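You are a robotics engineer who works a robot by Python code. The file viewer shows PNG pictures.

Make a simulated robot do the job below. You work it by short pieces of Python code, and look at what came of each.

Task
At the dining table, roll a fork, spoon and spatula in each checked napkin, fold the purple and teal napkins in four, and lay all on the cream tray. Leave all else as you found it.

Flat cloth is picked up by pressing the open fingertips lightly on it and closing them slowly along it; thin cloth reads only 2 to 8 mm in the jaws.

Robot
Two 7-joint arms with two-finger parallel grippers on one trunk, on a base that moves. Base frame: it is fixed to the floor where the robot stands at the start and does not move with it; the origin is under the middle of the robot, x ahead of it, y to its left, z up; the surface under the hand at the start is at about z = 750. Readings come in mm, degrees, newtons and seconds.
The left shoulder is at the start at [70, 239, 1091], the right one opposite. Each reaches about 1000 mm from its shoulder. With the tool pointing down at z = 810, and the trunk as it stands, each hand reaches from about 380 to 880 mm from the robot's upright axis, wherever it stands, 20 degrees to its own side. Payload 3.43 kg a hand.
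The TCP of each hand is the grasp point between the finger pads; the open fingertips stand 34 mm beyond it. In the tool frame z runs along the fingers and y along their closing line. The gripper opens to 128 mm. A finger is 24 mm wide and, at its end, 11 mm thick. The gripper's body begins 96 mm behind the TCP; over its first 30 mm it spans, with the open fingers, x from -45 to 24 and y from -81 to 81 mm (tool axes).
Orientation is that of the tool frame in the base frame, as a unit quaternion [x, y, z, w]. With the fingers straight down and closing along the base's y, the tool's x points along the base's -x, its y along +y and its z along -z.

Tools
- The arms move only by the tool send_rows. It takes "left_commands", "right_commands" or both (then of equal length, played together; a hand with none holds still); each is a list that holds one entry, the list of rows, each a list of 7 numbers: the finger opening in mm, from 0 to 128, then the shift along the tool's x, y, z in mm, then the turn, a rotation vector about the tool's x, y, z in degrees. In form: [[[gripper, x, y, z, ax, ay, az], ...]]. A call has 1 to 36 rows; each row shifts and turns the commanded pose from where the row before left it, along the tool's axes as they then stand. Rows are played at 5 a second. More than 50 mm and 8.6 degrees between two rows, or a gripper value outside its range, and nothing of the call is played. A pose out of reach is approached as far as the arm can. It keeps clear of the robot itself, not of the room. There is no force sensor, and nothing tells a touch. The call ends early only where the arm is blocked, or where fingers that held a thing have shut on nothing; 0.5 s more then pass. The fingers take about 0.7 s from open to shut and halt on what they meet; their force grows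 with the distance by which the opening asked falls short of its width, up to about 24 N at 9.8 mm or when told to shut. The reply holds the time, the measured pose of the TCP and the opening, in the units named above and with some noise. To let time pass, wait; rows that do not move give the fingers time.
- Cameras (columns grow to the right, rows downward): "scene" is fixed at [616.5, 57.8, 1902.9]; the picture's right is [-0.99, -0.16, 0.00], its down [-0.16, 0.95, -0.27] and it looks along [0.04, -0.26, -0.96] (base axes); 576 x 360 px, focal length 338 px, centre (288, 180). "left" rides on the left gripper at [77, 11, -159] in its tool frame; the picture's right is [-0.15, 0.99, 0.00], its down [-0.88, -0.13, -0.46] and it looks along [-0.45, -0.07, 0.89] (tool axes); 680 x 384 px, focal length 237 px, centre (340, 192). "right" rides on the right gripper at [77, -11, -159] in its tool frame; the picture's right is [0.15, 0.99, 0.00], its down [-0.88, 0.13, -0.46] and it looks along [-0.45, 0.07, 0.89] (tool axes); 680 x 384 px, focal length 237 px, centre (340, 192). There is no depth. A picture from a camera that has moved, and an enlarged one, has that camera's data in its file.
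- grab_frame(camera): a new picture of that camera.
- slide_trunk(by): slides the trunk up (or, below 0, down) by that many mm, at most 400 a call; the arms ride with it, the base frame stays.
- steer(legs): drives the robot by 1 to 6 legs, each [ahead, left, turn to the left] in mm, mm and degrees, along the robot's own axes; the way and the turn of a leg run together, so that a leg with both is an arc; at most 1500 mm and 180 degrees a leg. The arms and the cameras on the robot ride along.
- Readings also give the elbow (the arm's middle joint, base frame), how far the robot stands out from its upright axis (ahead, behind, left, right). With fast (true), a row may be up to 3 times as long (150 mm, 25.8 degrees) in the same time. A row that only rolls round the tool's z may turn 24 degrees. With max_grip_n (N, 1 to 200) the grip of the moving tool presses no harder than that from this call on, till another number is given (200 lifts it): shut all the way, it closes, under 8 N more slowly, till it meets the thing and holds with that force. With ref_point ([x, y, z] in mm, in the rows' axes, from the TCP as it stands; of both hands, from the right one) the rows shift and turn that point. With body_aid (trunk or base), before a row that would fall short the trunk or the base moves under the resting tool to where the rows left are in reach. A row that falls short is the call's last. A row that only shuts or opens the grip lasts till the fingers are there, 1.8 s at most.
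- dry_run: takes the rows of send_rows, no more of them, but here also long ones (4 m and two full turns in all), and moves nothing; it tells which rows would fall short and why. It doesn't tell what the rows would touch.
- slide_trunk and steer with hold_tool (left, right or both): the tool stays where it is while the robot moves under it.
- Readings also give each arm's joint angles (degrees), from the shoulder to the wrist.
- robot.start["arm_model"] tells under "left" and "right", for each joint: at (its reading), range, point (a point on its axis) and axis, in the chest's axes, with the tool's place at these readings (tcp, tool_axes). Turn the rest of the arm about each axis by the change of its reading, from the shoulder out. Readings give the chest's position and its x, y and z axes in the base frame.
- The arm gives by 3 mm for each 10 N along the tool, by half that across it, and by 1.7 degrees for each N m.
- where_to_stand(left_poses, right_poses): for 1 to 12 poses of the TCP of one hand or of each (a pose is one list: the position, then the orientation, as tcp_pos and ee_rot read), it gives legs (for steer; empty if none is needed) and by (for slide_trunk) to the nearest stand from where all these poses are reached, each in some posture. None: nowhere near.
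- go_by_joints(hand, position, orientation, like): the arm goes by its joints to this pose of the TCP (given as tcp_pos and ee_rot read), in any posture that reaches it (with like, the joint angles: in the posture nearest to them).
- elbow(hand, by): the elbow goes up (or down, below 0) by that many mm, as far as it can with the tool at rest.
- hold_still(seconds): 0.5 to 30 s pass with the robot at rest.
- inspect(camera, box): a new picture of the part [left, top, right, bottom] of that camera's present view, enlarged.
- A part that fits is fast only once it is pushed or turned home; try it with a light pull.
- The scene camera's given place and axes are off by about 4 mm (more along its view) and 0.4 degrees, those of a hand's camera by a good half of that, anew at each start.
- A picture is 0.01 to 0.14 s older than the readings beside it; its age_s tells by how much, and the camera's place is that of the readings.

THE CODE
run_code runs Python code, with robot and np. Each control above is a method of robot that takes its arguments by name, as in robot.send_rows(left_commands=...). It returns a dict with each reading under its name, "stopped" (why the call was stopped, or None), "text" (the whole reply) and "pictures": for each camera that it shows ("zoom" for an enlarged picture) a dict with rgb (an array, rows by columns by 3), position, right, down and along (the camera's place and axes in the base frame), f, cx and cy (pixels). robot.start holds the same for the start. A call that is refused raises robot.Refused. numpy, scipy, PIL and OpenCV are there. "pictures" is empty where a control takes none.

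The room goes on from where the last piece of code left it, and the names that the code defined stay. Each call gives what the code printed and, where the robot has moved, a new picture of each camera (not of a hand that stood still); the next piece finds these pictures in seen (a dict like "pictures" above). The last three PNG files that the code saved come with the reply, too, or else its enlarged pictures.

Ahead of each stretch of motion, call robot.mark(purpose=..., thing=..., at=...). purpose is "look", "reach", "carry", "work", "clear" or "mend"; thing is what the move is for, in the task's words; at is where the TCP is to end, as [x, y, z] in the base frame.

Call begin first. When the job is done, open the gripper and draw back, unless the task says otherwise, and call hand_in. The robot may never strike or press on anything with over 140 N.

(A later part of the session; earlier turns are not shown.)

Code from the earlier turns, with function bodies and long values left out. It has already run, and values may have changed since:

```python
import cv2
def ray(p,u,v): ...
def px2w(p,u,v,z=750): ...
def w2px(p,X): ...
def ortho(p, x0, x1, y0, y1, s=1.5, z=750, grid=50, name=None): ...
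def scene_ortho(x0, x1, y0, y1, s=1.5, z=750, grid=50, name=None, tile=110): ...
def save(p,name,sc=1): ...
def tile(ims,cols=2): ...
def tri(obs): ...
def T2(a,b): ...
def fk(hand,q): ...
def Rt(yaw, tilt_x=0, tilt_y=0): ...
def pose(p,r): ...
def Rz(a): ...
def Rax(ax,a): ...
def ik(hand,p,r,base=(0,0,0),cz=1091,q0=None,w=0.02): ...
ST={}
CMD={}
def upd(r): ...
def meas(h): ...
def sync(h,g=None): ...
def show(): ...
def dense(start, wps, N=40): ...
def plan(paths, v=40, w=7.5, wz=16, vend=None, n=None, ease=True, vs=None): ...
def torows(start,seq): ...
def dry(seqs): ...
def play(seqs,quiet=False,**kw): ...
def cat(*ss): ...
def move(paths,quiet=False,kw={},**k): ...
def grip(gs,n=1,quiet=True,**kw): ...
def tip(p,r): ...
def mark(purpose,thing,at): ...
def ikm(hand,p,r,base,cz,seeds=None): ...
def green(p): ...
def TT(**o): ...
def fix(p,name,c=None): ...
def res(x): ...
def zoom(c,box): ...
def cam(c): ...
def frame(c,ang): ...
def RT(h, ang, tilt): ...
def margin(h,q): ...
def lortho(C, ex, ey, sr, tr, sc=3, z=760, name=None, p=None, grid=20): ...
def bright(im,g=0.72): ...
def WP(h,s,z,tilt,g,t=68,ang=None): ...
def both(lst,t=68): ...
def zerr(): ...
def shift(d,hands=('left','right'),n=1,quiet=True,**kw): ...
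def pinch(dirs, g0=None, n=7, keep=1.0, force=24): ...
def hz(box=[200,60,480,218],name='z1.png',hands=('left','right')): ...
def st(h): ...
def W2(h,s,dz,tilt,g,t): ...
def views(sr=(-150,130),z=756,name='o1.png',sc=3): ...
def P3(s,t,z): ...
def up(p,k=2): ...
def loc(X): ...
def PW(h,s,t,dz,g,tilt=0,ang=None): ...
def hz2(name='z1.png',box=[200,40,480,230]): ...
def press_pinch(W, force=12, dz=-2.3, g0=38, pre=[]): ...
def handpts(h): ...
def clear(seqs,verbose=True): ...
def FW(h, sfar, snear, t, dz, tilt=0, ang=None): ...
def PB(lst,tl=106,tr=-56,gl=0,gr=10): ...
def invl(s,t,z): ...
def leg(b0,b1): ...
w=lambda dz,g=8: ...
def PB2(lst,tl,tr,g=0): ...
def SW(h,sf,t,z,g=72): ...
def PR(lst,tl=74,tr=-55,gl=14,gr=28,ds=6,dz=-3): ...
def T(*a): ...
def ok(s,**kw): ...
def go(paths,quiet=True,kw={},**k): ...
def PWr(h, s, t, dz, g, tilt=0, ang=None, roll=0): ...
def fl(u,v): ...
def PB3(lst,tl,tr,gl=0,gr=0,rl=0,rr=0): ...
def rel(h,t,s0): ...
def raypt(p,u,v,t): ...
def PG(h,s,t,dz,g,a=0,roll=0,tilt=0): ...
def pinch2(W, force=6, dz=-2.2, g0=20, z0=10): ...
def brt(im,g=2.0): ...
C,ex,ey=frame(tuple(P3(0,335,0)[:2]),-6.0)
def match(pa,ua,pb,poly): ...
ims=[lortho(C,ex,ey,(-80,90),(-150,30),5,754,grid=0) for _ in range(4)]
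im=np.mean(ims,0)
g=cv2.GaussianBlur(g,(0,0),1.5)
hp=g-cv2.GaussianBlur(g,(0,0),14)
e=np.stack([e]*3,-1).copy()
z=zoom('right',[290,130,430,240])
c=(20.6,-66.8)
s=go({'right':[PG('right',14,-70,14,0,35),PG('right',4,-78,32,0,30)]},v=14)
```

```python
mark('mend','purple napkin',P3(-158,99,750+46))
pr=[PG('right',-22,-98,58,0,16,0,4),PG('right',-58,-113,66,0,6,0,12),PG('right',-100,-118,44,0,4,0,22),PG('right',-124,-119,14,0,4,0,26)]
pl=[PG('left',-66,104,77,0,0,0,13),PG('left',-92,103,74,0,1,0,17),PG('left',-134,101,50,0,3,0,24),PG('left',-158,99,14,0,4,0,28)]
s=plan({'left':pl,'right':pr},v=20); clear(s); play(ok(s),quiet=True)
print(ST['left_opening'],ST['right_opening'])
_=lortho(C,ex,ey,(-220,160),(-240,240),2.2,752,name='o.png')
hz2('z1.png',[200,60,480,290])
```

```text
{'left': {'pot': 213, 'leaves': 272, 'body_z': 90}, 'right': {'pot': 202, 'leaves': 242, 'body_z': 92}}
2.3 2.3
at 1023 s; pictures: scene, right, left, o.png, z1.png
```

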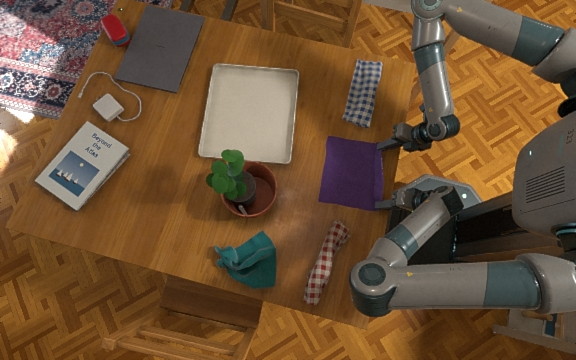

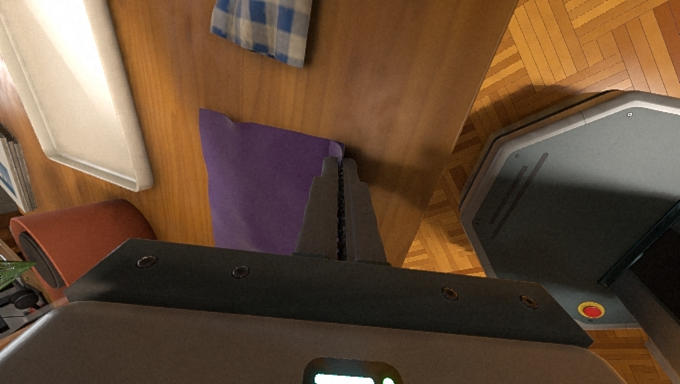

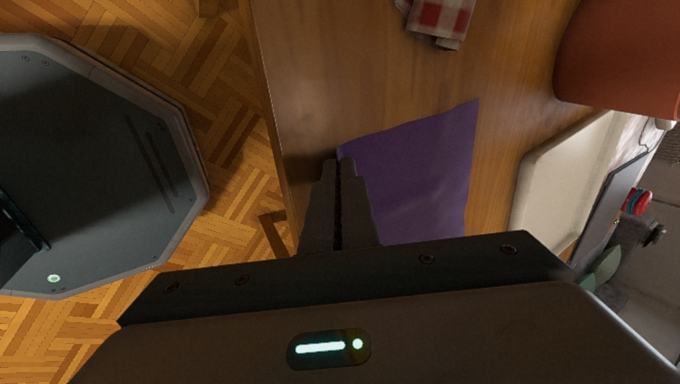

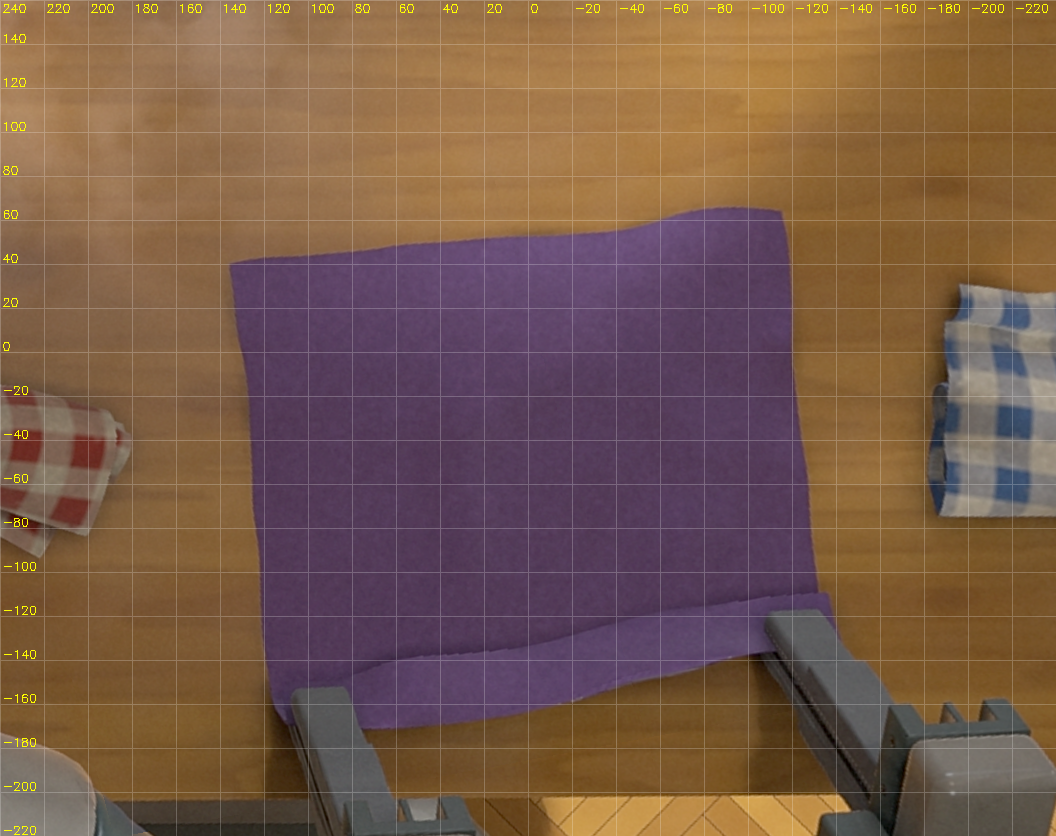

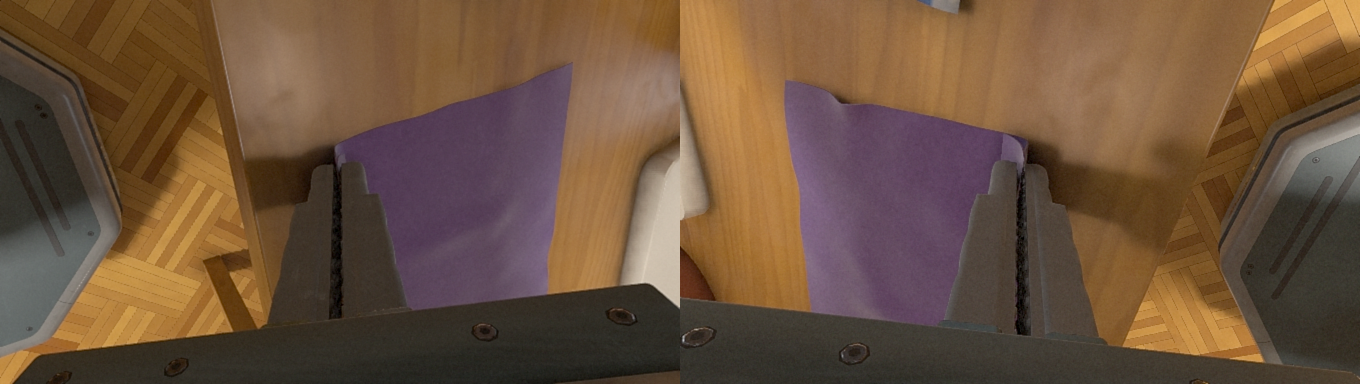

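```python
mark('clear','purple napkin',P3(-150,99,750+90))
s=plan({'left':[PG('left',-159,99,17,34,4,0,28)],'right':[PG('right',-126,-119,17,34,4,0,26)]},n=3)
play(ok(s),quiet=True)
hz2('z0.png',[220,70,460,250])
s=go({'left':[PG('left',-164,99,30,36,4,0,28),PG('left',-160,100,55,38,4,0,26)],'right':[PG('right',-134,-119,30,36,4,0,26),PG('right',-135,-118,55,38,4,0,22)]},v=18)
_=lortho(C,ex,ey,(-220,160),(-240,240),2.2,752,name='o.png')
hz2('z1.png',[220,70,460,250])
```

```text
at 1026 s; pictures: scene, right, left, z0.png, o.png, z1.png
```

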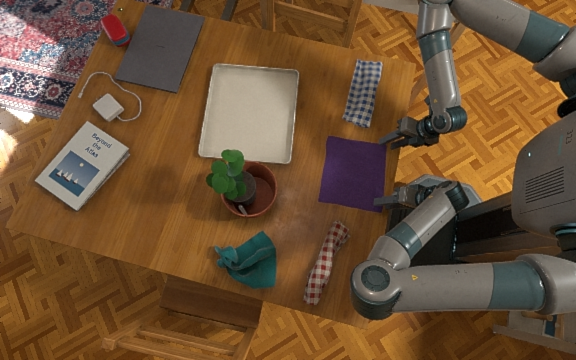

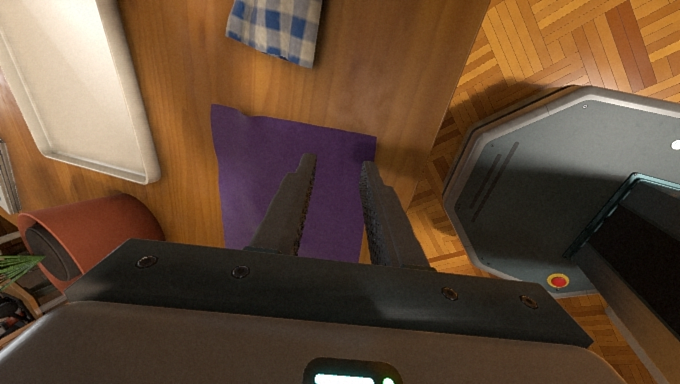

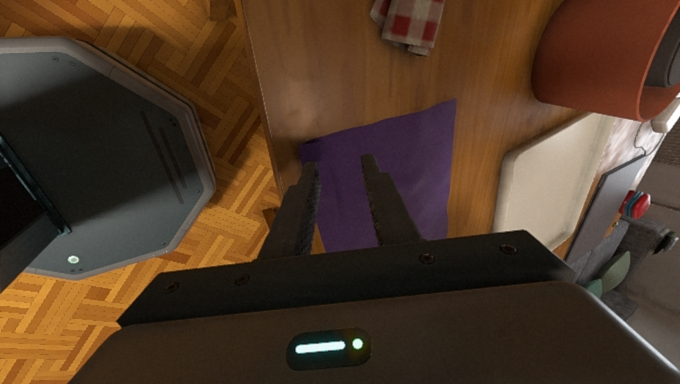

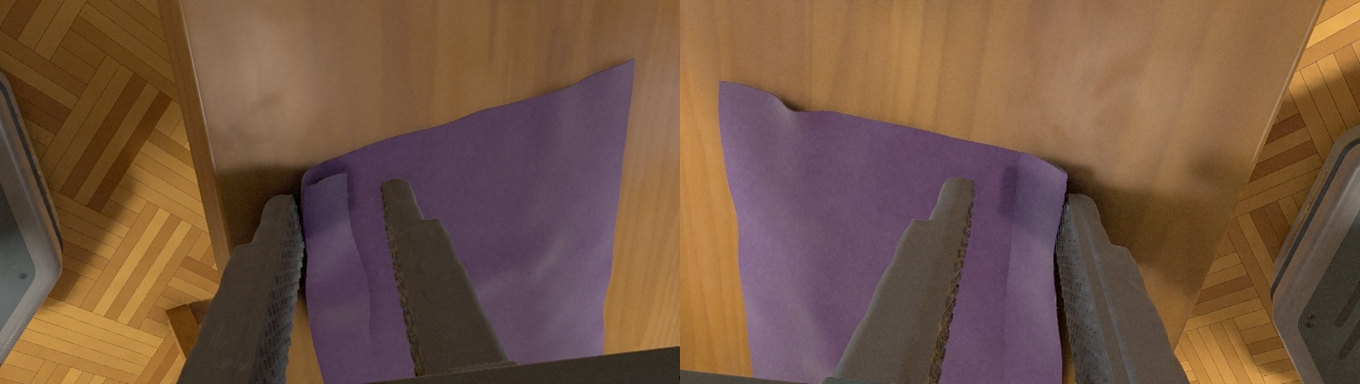

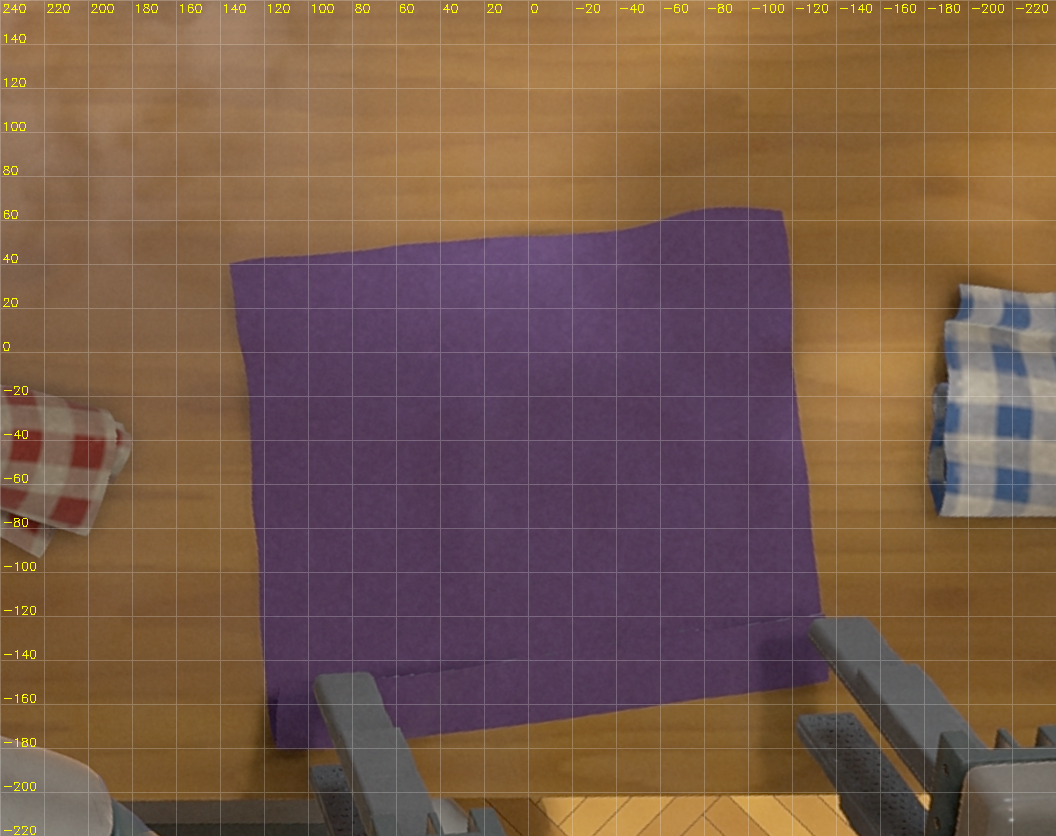

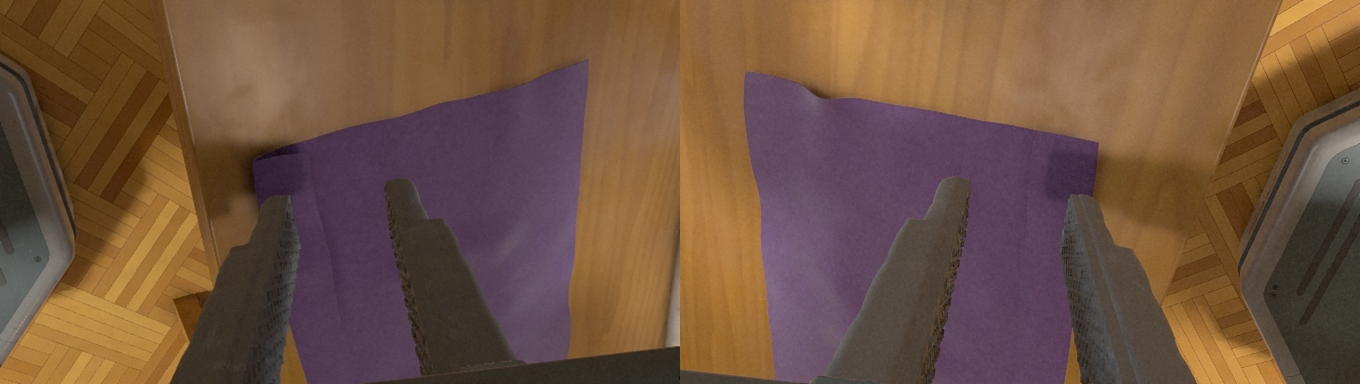

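```python
im=lortho(C,ex,ey,(-200,90),(-160,160),3.5,752,grid=0)
hsv=cv2.cvtColor(im,cv2.COLOR_RGB2HSV); m=((hsv[...,0]>120)&(hsv[...,0]<165)&(hsv[...,1]>50)).astype(np.uint8)
cs=max(cv2.findContours(m,cv2.RETR_EXTERNAL,cv2.CHAIN_APPROX_NONE)[0],key=len)
ap=cv2.approxPolyDP(cs,6,True)[:,0]
print(np.stack([90-ap[:,1]/3.5,160-ap[:,0]/3.5],1).round(1))
mark('reach','purple napkin',P3(-81,106,750+34))
s=plan({'left':[PG('left',-120,104,52,38,5,0,13),PG('left',-81,106,30,38,5.8,0,0)],'right':[PG('right',-98,-113,52,38,5,0,11),PG('right',-59,-109,30,38,5.8,0,0)]},v=30); clear(s); play(ok(s),quiet=True)
views((-200,90),753,'o1.png',3)
```

```text
[[  63.7 -113.7]
 [  65.1  -84.6]
 [  54.6  -40. ]
 [  48.9   55.4]
 [  39.7  135.1]
 [ -15.7  126.9]
 [-128.   121.1]
 [-167.1  117.4]
 [-179.7  113.4]
 [-179.1   89.1]
 [-153.1   98.3]
 [-145.7   93.7]
 [-145.4   72.3]
 [-169.1   61.4]
 [-175.1   55.7]
 [-148.6 -135.4]
 [-142.  -136.3]
 [-130.9 -127.4]
 [-126.3 -126.9]
 [-121.1 -130. ]
 [-120.3 -134. ]
 [  -6.9 -119.1]
 [  38.9 -118.3]]
{'left': {'pot': 182, 'leaves': 264, 'body_z': 144}, 'right': {'pot': 262, 'leaves': 302, 'body_z': 148}}
at 1027 s; pictures: scene, right, left, o1.png
```

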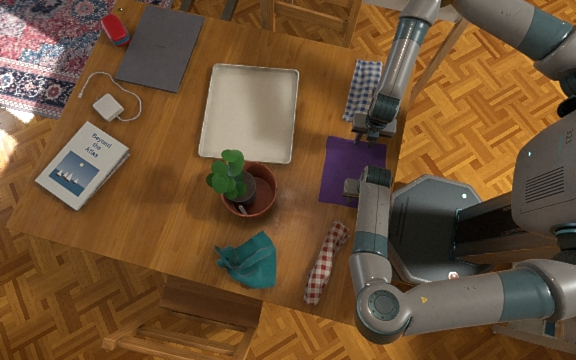

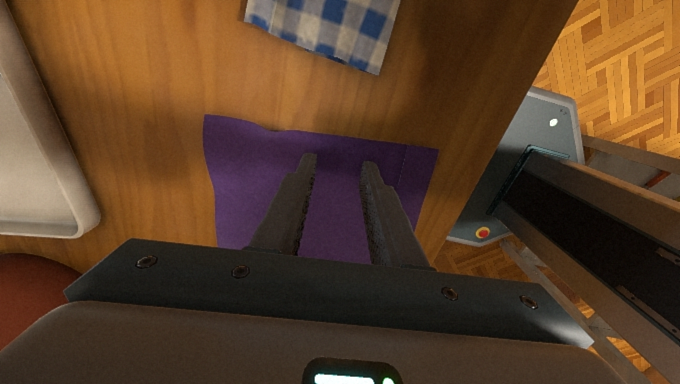

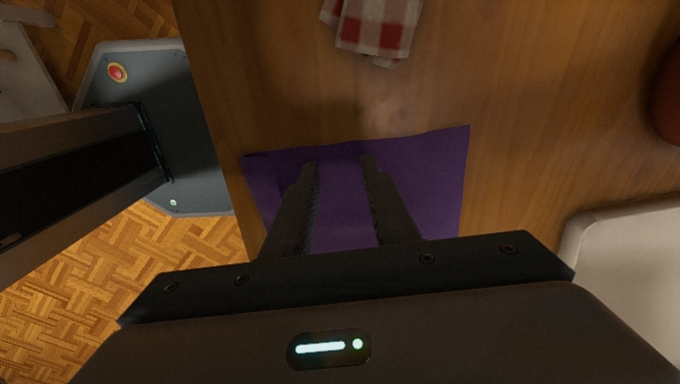

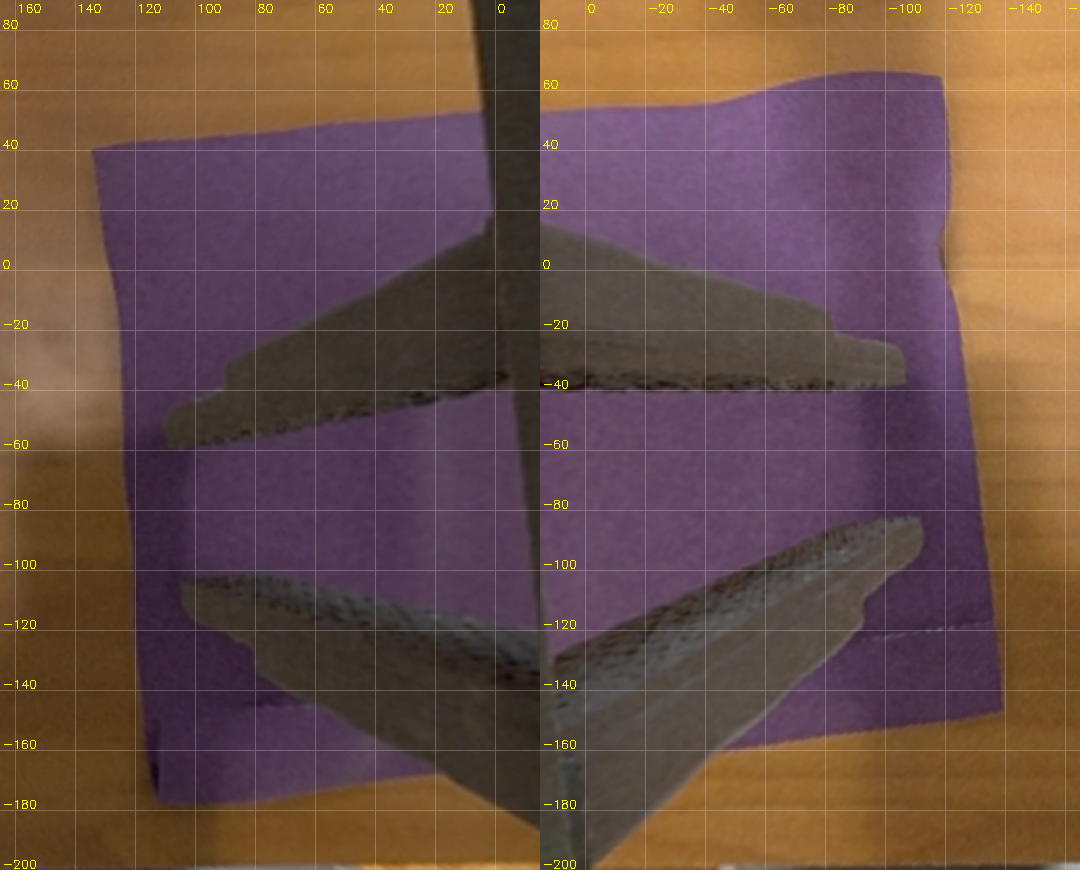

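```python
mark('reach','purple napkin',P3(-81,106,750+34))
pinch2({'left':(-81,106,5.5,0),'right':(-57.5,-109,5.5,0)},force=7,dz=-2.4,g0=38,z0=10)
assert ST['left_opening']>1.5 and ST['right_opening']>1.5
mark('work','purple napkin',P3(20,107,750+34+135))
s=plan({'left':[PG('left',-81,106.5,20,0,5.5),PG('left',-76,107,75,0,4.5),PG('left',-45,107.5,125,0,2),PG('left',10,107.5,138,0,0)],
        'right':[PG('right',-57.5,-109.5,20,0,5.5),PG('right',-57,-109.5,75,0,4.5),PG('right',-37,-109.5,125,0,2),PG('right',10,-109.5,138,0,0)]},v=22); clear(s); play(ok(s),quiet=True)
print(ST['left_opening'],ST['right_opening'])
z=zoom('scene',[290,110,420,230]); save(bright(z['rgb']),'z.png',2)
hz2('z1.png',[220,100,460,280])
```

```text
{'left': (np.float64(751.4), np.float64(2.3)), 'right': (np.float64(749.0), np.float64(3.2))} 2.0 2.3
{'left': {'pot': 139, 'leaves': 171, 'body_z': 142}, 'right': {'pot': 260, 'leaves': 252, 'body_z': 139}}
2.0 2.3
at 1035 s; pictures: scene, right, left, z.png, z1.png
```

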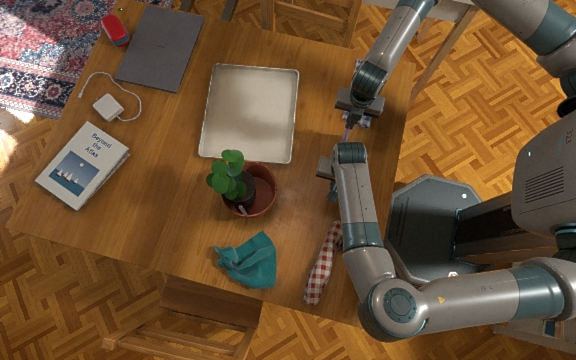

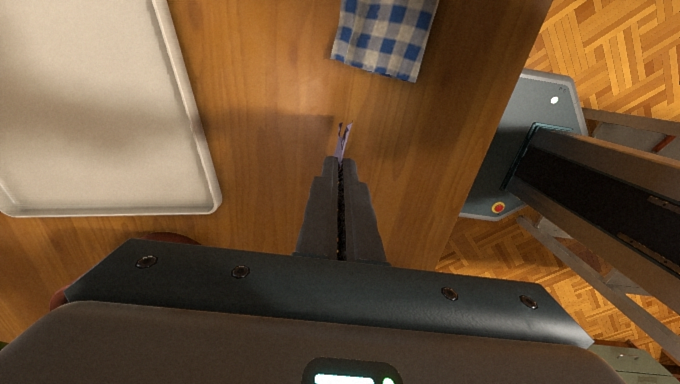

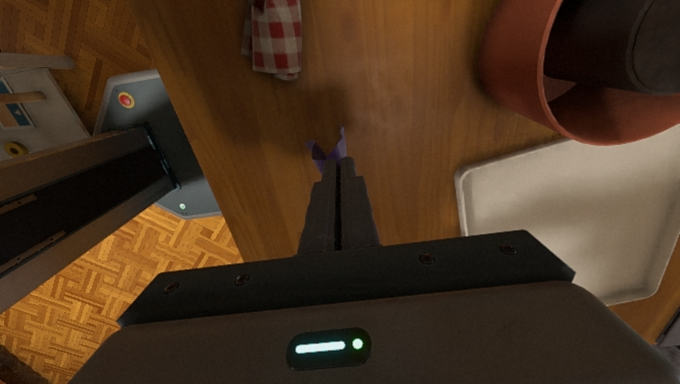

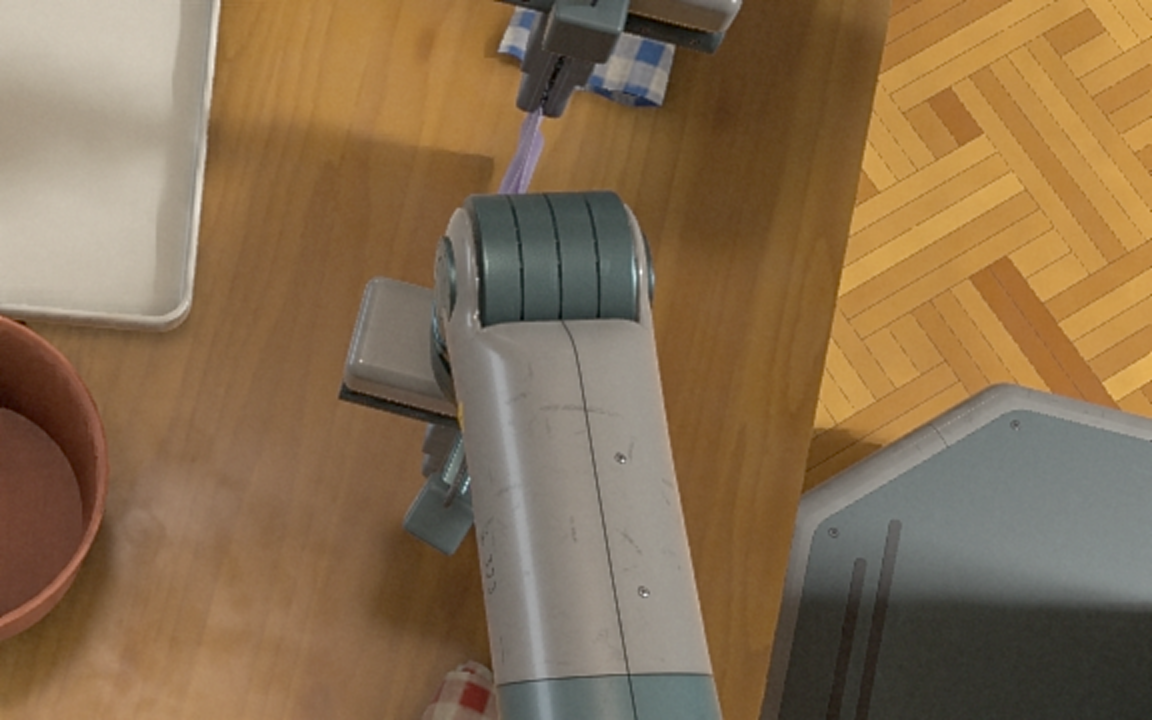

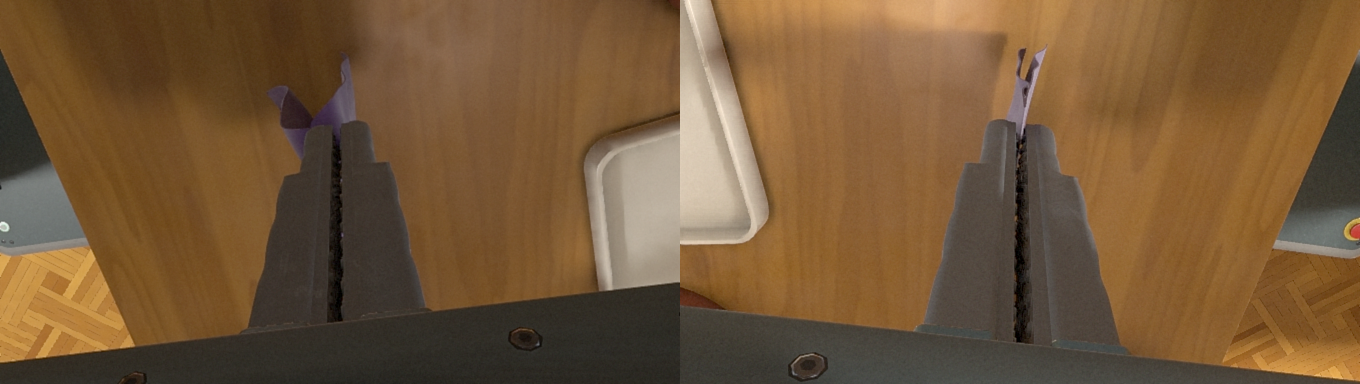

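```python
zl=zoom('left',[290,110,380,185]); zr=zoom('right',[300,110,390,185])
save(tile([bright(zl['rgb']),bright(zr['rgb'])]),'z1.png',1.5)
print(zl['rgb'].shape)
```

```text
(384, 680, 3)
at 1036 s; pictures: none, as the robot has not moved
```

View z1.png

```text
The path z1.png is not an absolute path, it should start with `/`. Maybe you meant /z1.png?
```

```python
save(bright(zl['rgb']),'zl.png',2); save(bright(zr['rgb']),'zr.png',2)
```

```text
at 1036 s; pictures: zl.png, zr.png
```

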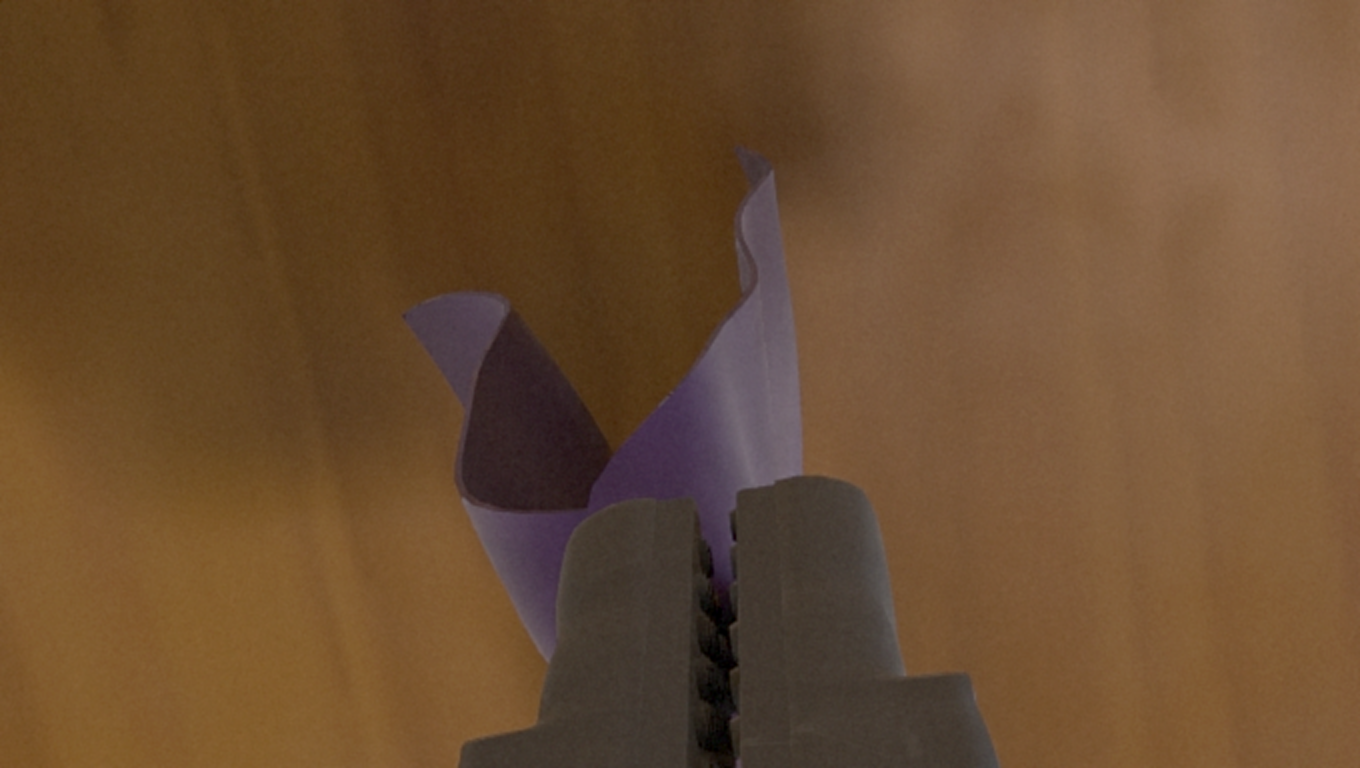

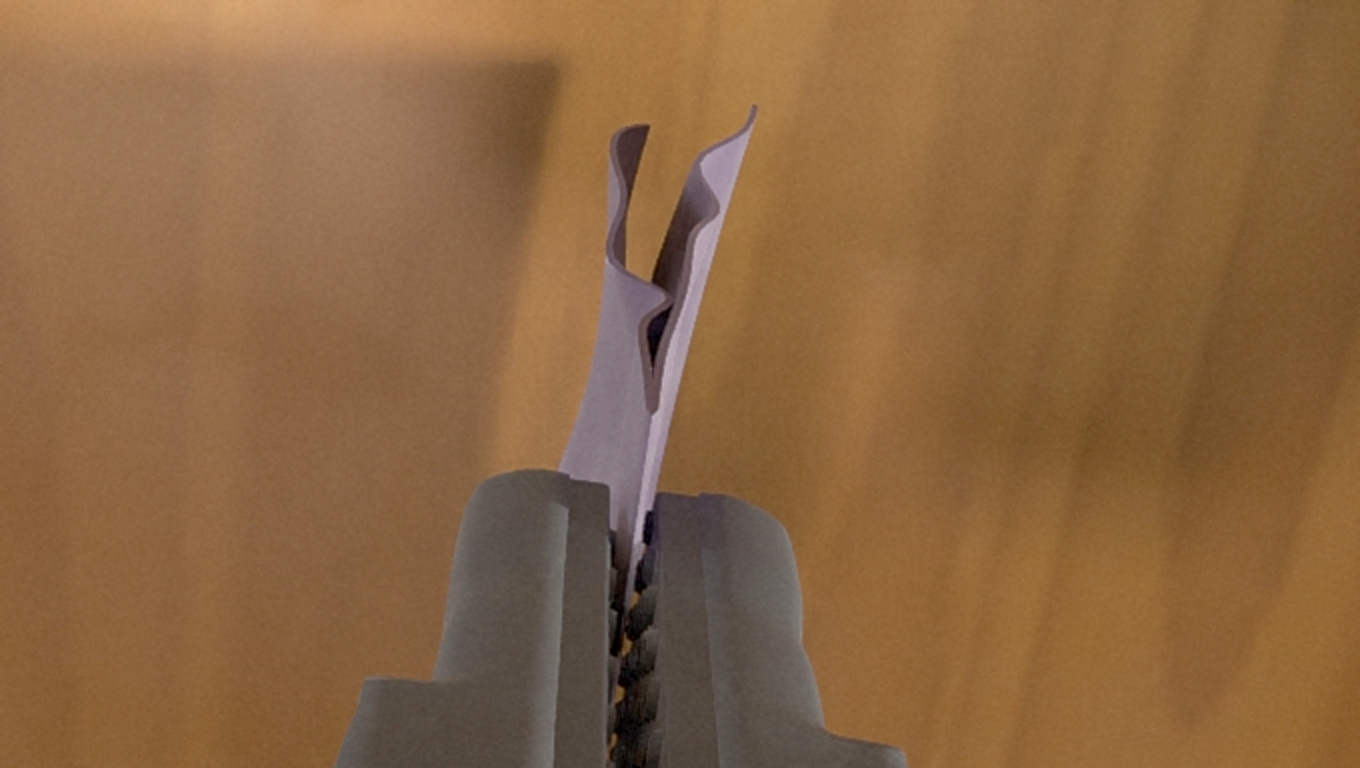

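```python
mark('work','purple napkin',P3(18,72,750+34+20))
def two(path,tc,half=108.5,a=0,g=0):
    return {'left':[PG('left',s_,tc_+half,h_,g,a,0,tl) for (s_,h_,tl),tc_ in zip(path,tc)],'right':[PG('right',s_,tc_-half,h_,g,a,0,tl) for (s_,h_,tl),tc_ in zip(path,tc)]}
s1=plan(two([(-50,134,0),(-92,120,0)],[-20,-34]),v=26)
save_CMD=dict(CMD)
ok(s1); play(s1,quiet=True)
path=[(-74,105,-3),(-49,92,-6),(-17,70,-12),(7,41,-18),(18,21,-22)]
s=plan(two(path,[-34]*5),v=15); clear(s); play(ok(s),quiet=True)
print(ST['left_opening'],ST['right_opening'])
_=lortho(C,ex,ey,(-160,120),(-220,160),2.6,752,name='o.png')
hz2('z1.png',[220,70,460,250])
```

```text
{'left': {'pot': 47, 'leaves': 89, 'body_z': 112}, 'right': {'pot': 223, 'leaves': 226, 'body_z': 108}}
2.0 2.3
at 1041 s; pictures: scene, right, left, o.png, z1.png
```

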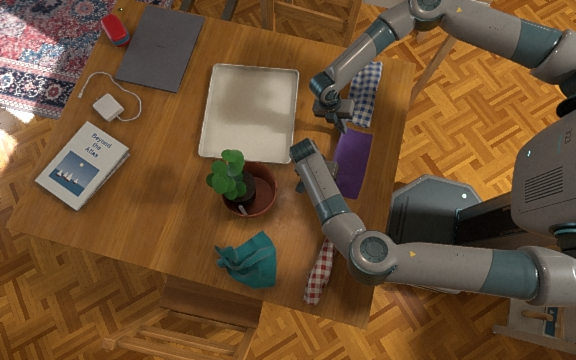

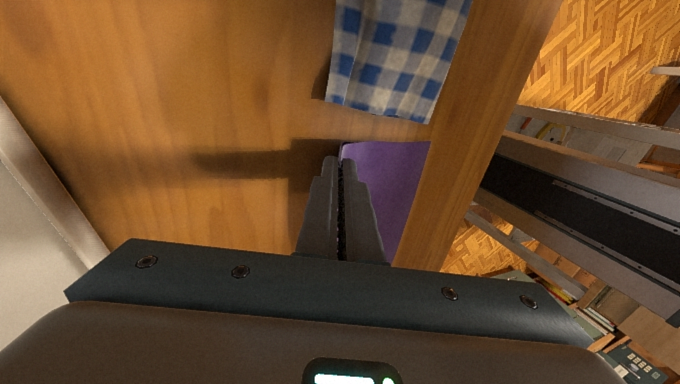

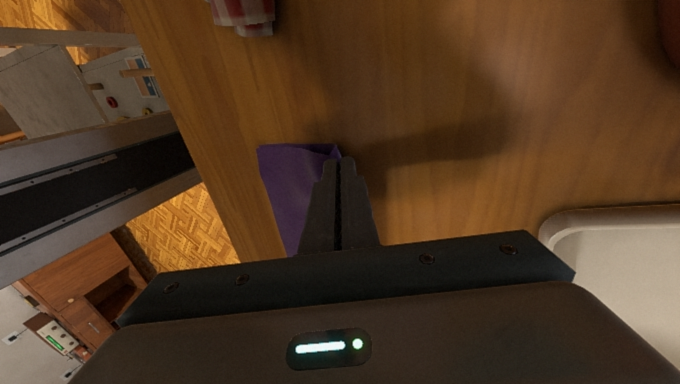

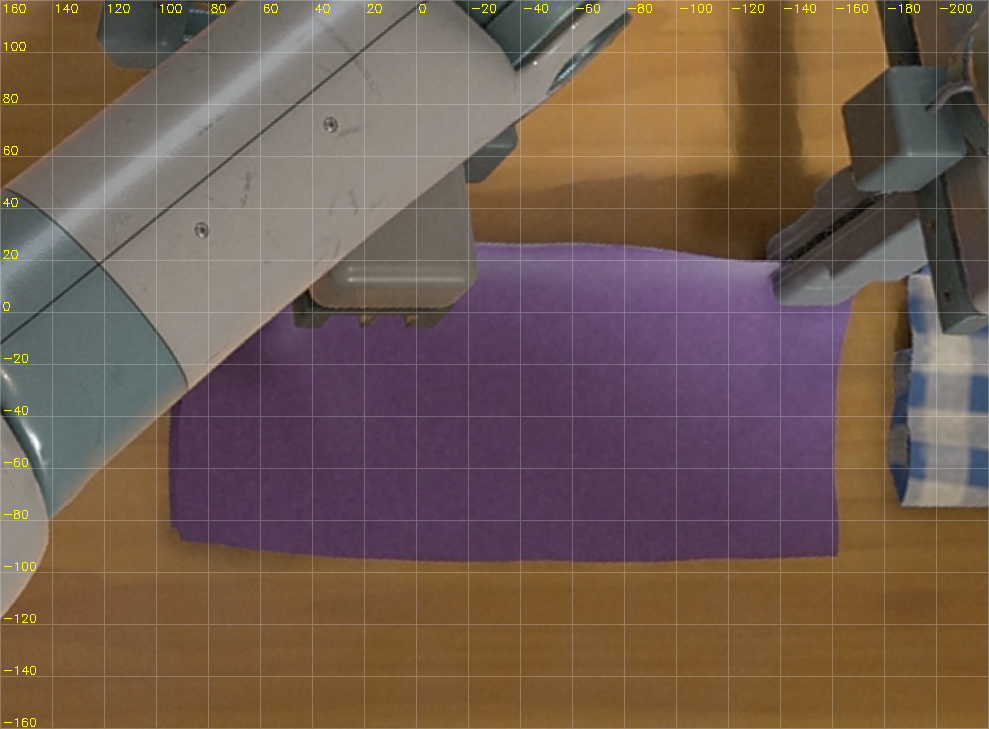

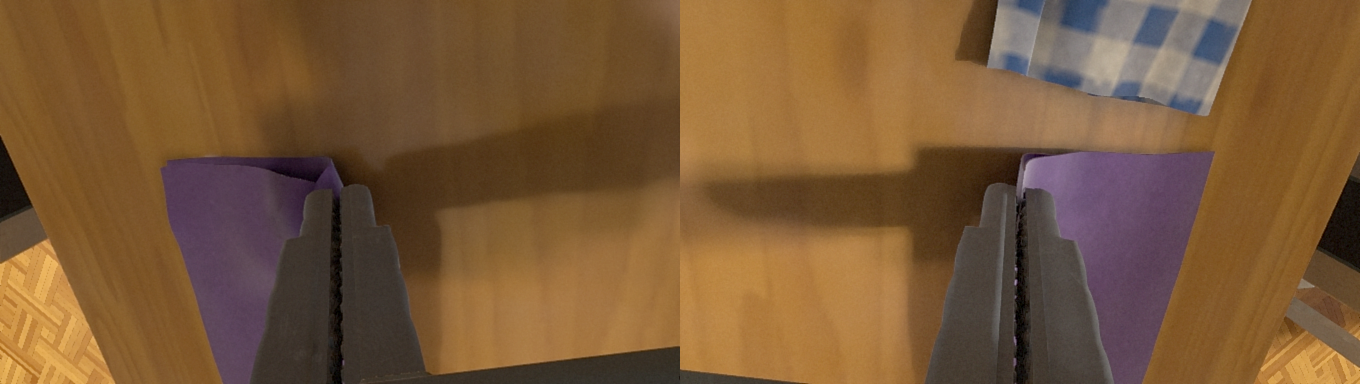

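```python
zl=zoom('left',[250,125,360,187]); save(brt(zl['rgb'],0.6),'zl.png',2)
zr=zoom('right',[325,120,445,188]); save(brt(zr['rgb'],0.8),'zr.png',2)
```

```text
at 1041 s; pictures: zl.png, zr.png
```

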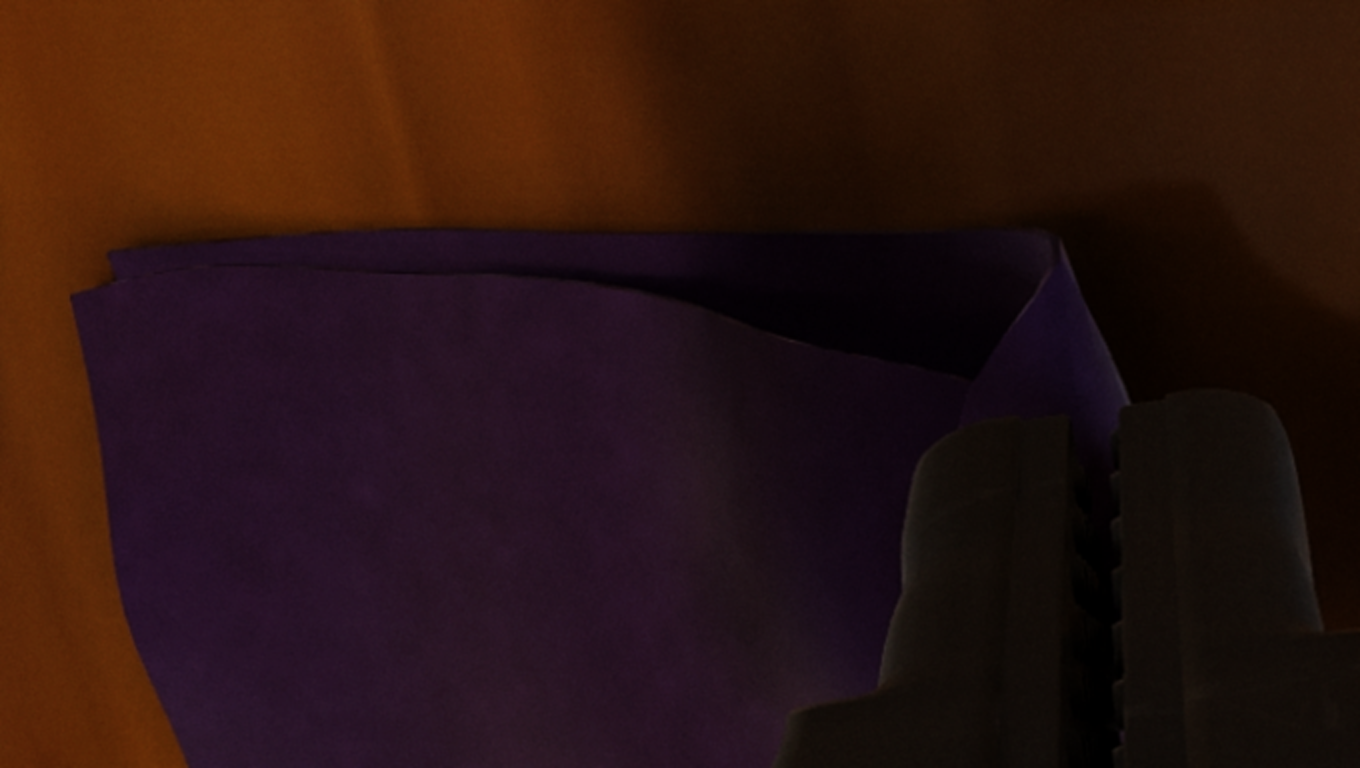

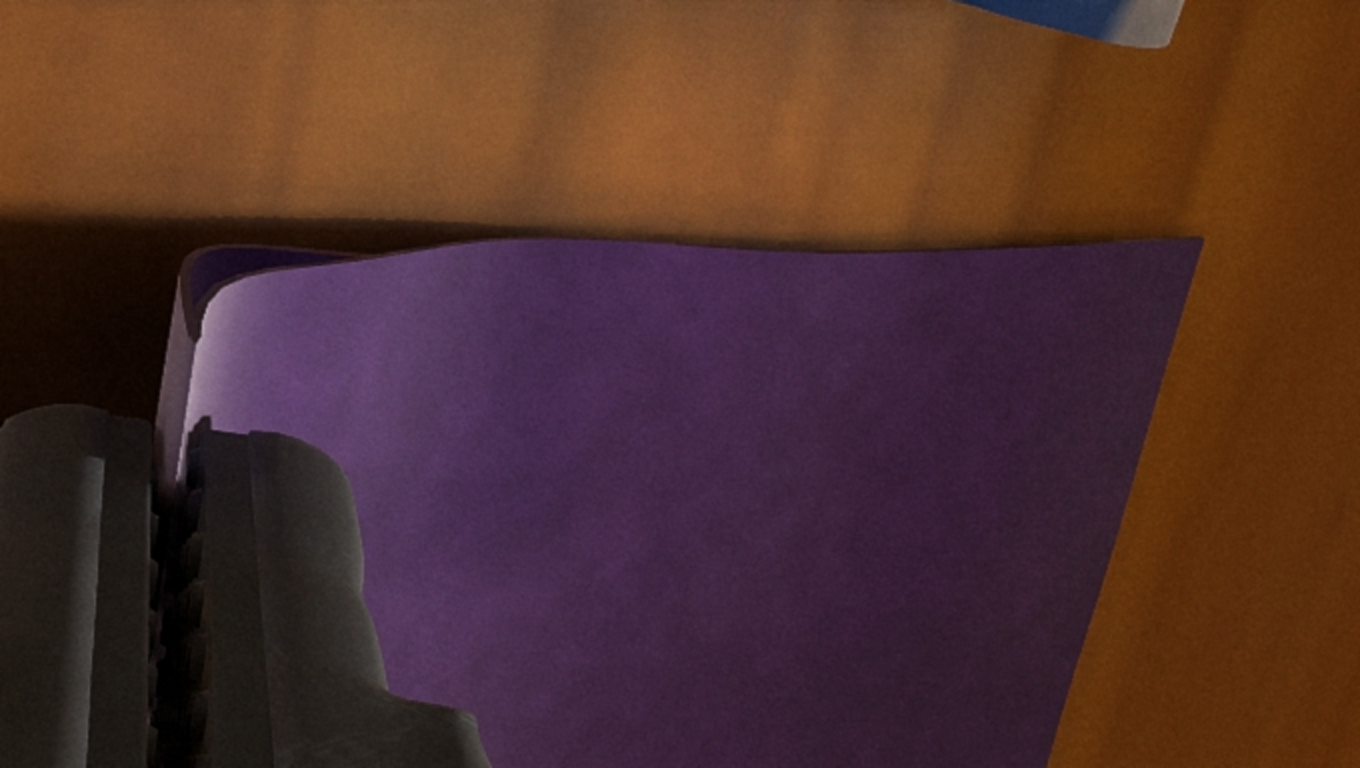

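```python
mark('clear','purple napkin',P3(-20,150,750+34+110))
s=plan(two([(22,24,-22)],[-34],g=34),n=3); play(ok(s),quiet=True)
s=plan({'left':[PG('left',22,76,42,36,0,0,-18),PG('left',0,110,80,36,0,0,-8),PG('left',-30,170,120,36,0,0,0)],
        'right':[PG('right',24,-143,42,36,0,0,-18),PG('right',16,-143,75,38,-10,0,-8),PG('right',0,-140,100,38,-25,0,0)]},v=30); clear(s); play(ok(s),quiet=True)
_=lortho(C,ex,ey,(-160,120),(-220,160),2.6,752,name='o.png')
hz2('z1.png',[180,70,500,280])
```

```text
{'left': {'pot': 56, 'leaves': 105, 'body_z': 137}, 'right': {'pot': 227, 'leaves': 236, 'body_z': 133}}
at 1044 s; pictures: scene, right, left, o.png, z1.png
```

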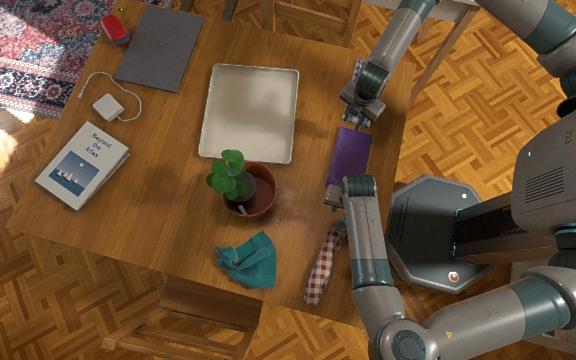

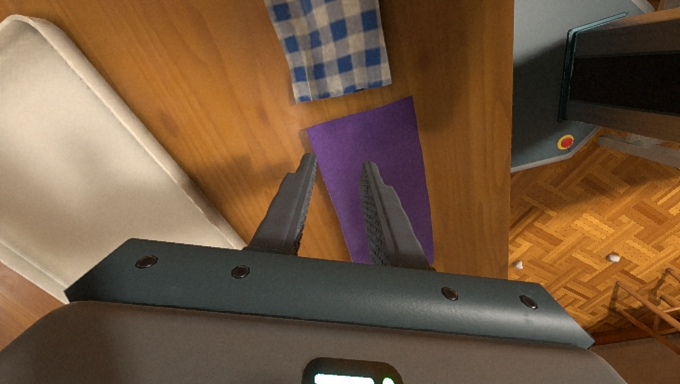

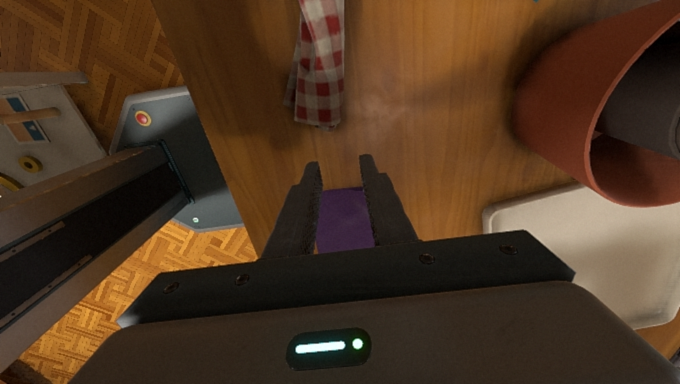

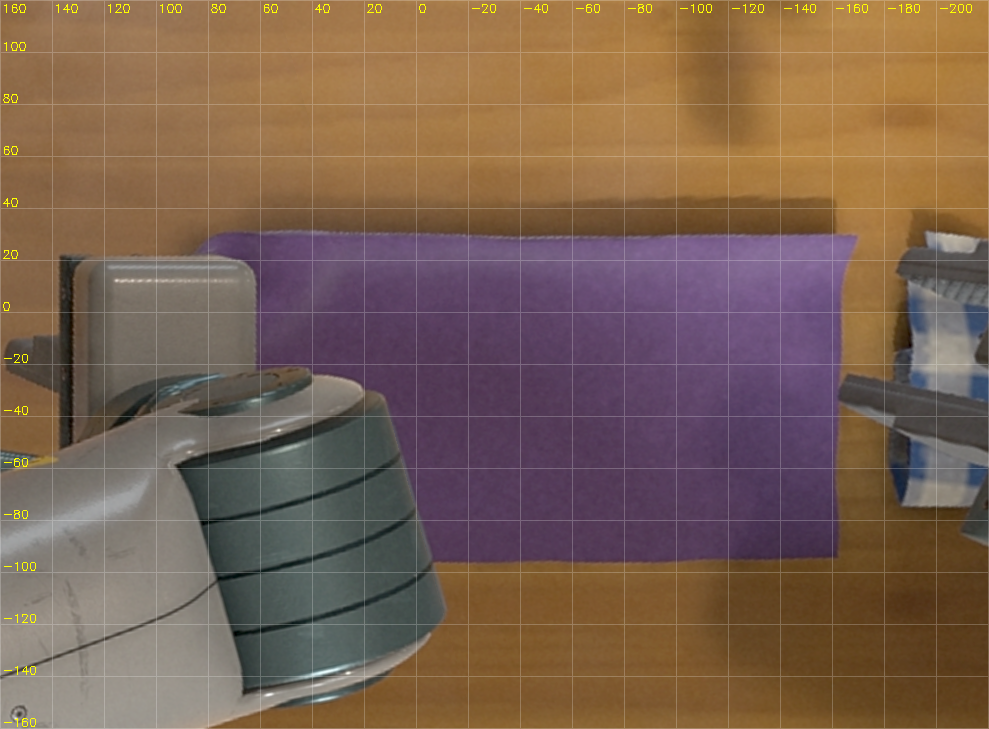

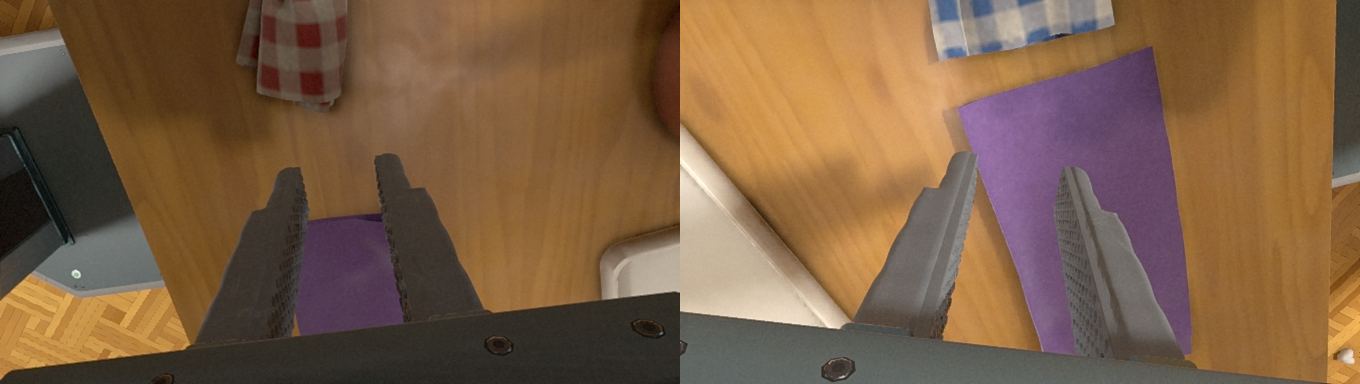

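```python
mark('reach','purple napkin',P3(-15,-34,750+34))
s=plan({'right':[PG('right',-8,-80,80,40,-60),PG('right',-15,-34,36,40,-90)],'left':[PG('left',-45,200,125,36),PG('left',-60,230,130,36)]},v=34); clear(s); play(ok(s),quiet=True)
print(ST['right_joints'] if 'right_joints' in ST else list(ST.keys()))
_=lortho(C,ex,ey,(-140,80),(-200,130),3.2,753,name='o.png',p=cam('right'))
save(bright(cam('right')['rgb']),'r.png',2)
```

```text
{'right': {'pot': 199, 'leaves': 262, 'body_z': 164}, 'left': {'pot': 172, 'leaves': 206, 'body_z': 252}}
['stopped', 'time', 'left_tcp_pos', 'left_ee_rot', 'left_opening', 'left_joint angles', 'left_elbow', 'right_tcp_pos', 'right_ee_rot', 'right_opening', 'right_joint angles', 'right_elbow', 'trunk travel left (down, up)', 'robot x, y, heading', 'stands out', 'chest position', 'chest axes', 'arm_model', "left joints allow a turn about the tool's z of", "right joints allow a turn about the tool's z of", 'stopped in row 7 (left hand)', 'right hand out of reach, approached as far as the arm can', 'stopped in row 9 (left hand)']
at 1047 s; pictures: scene, right, left, o.png, r.png
```

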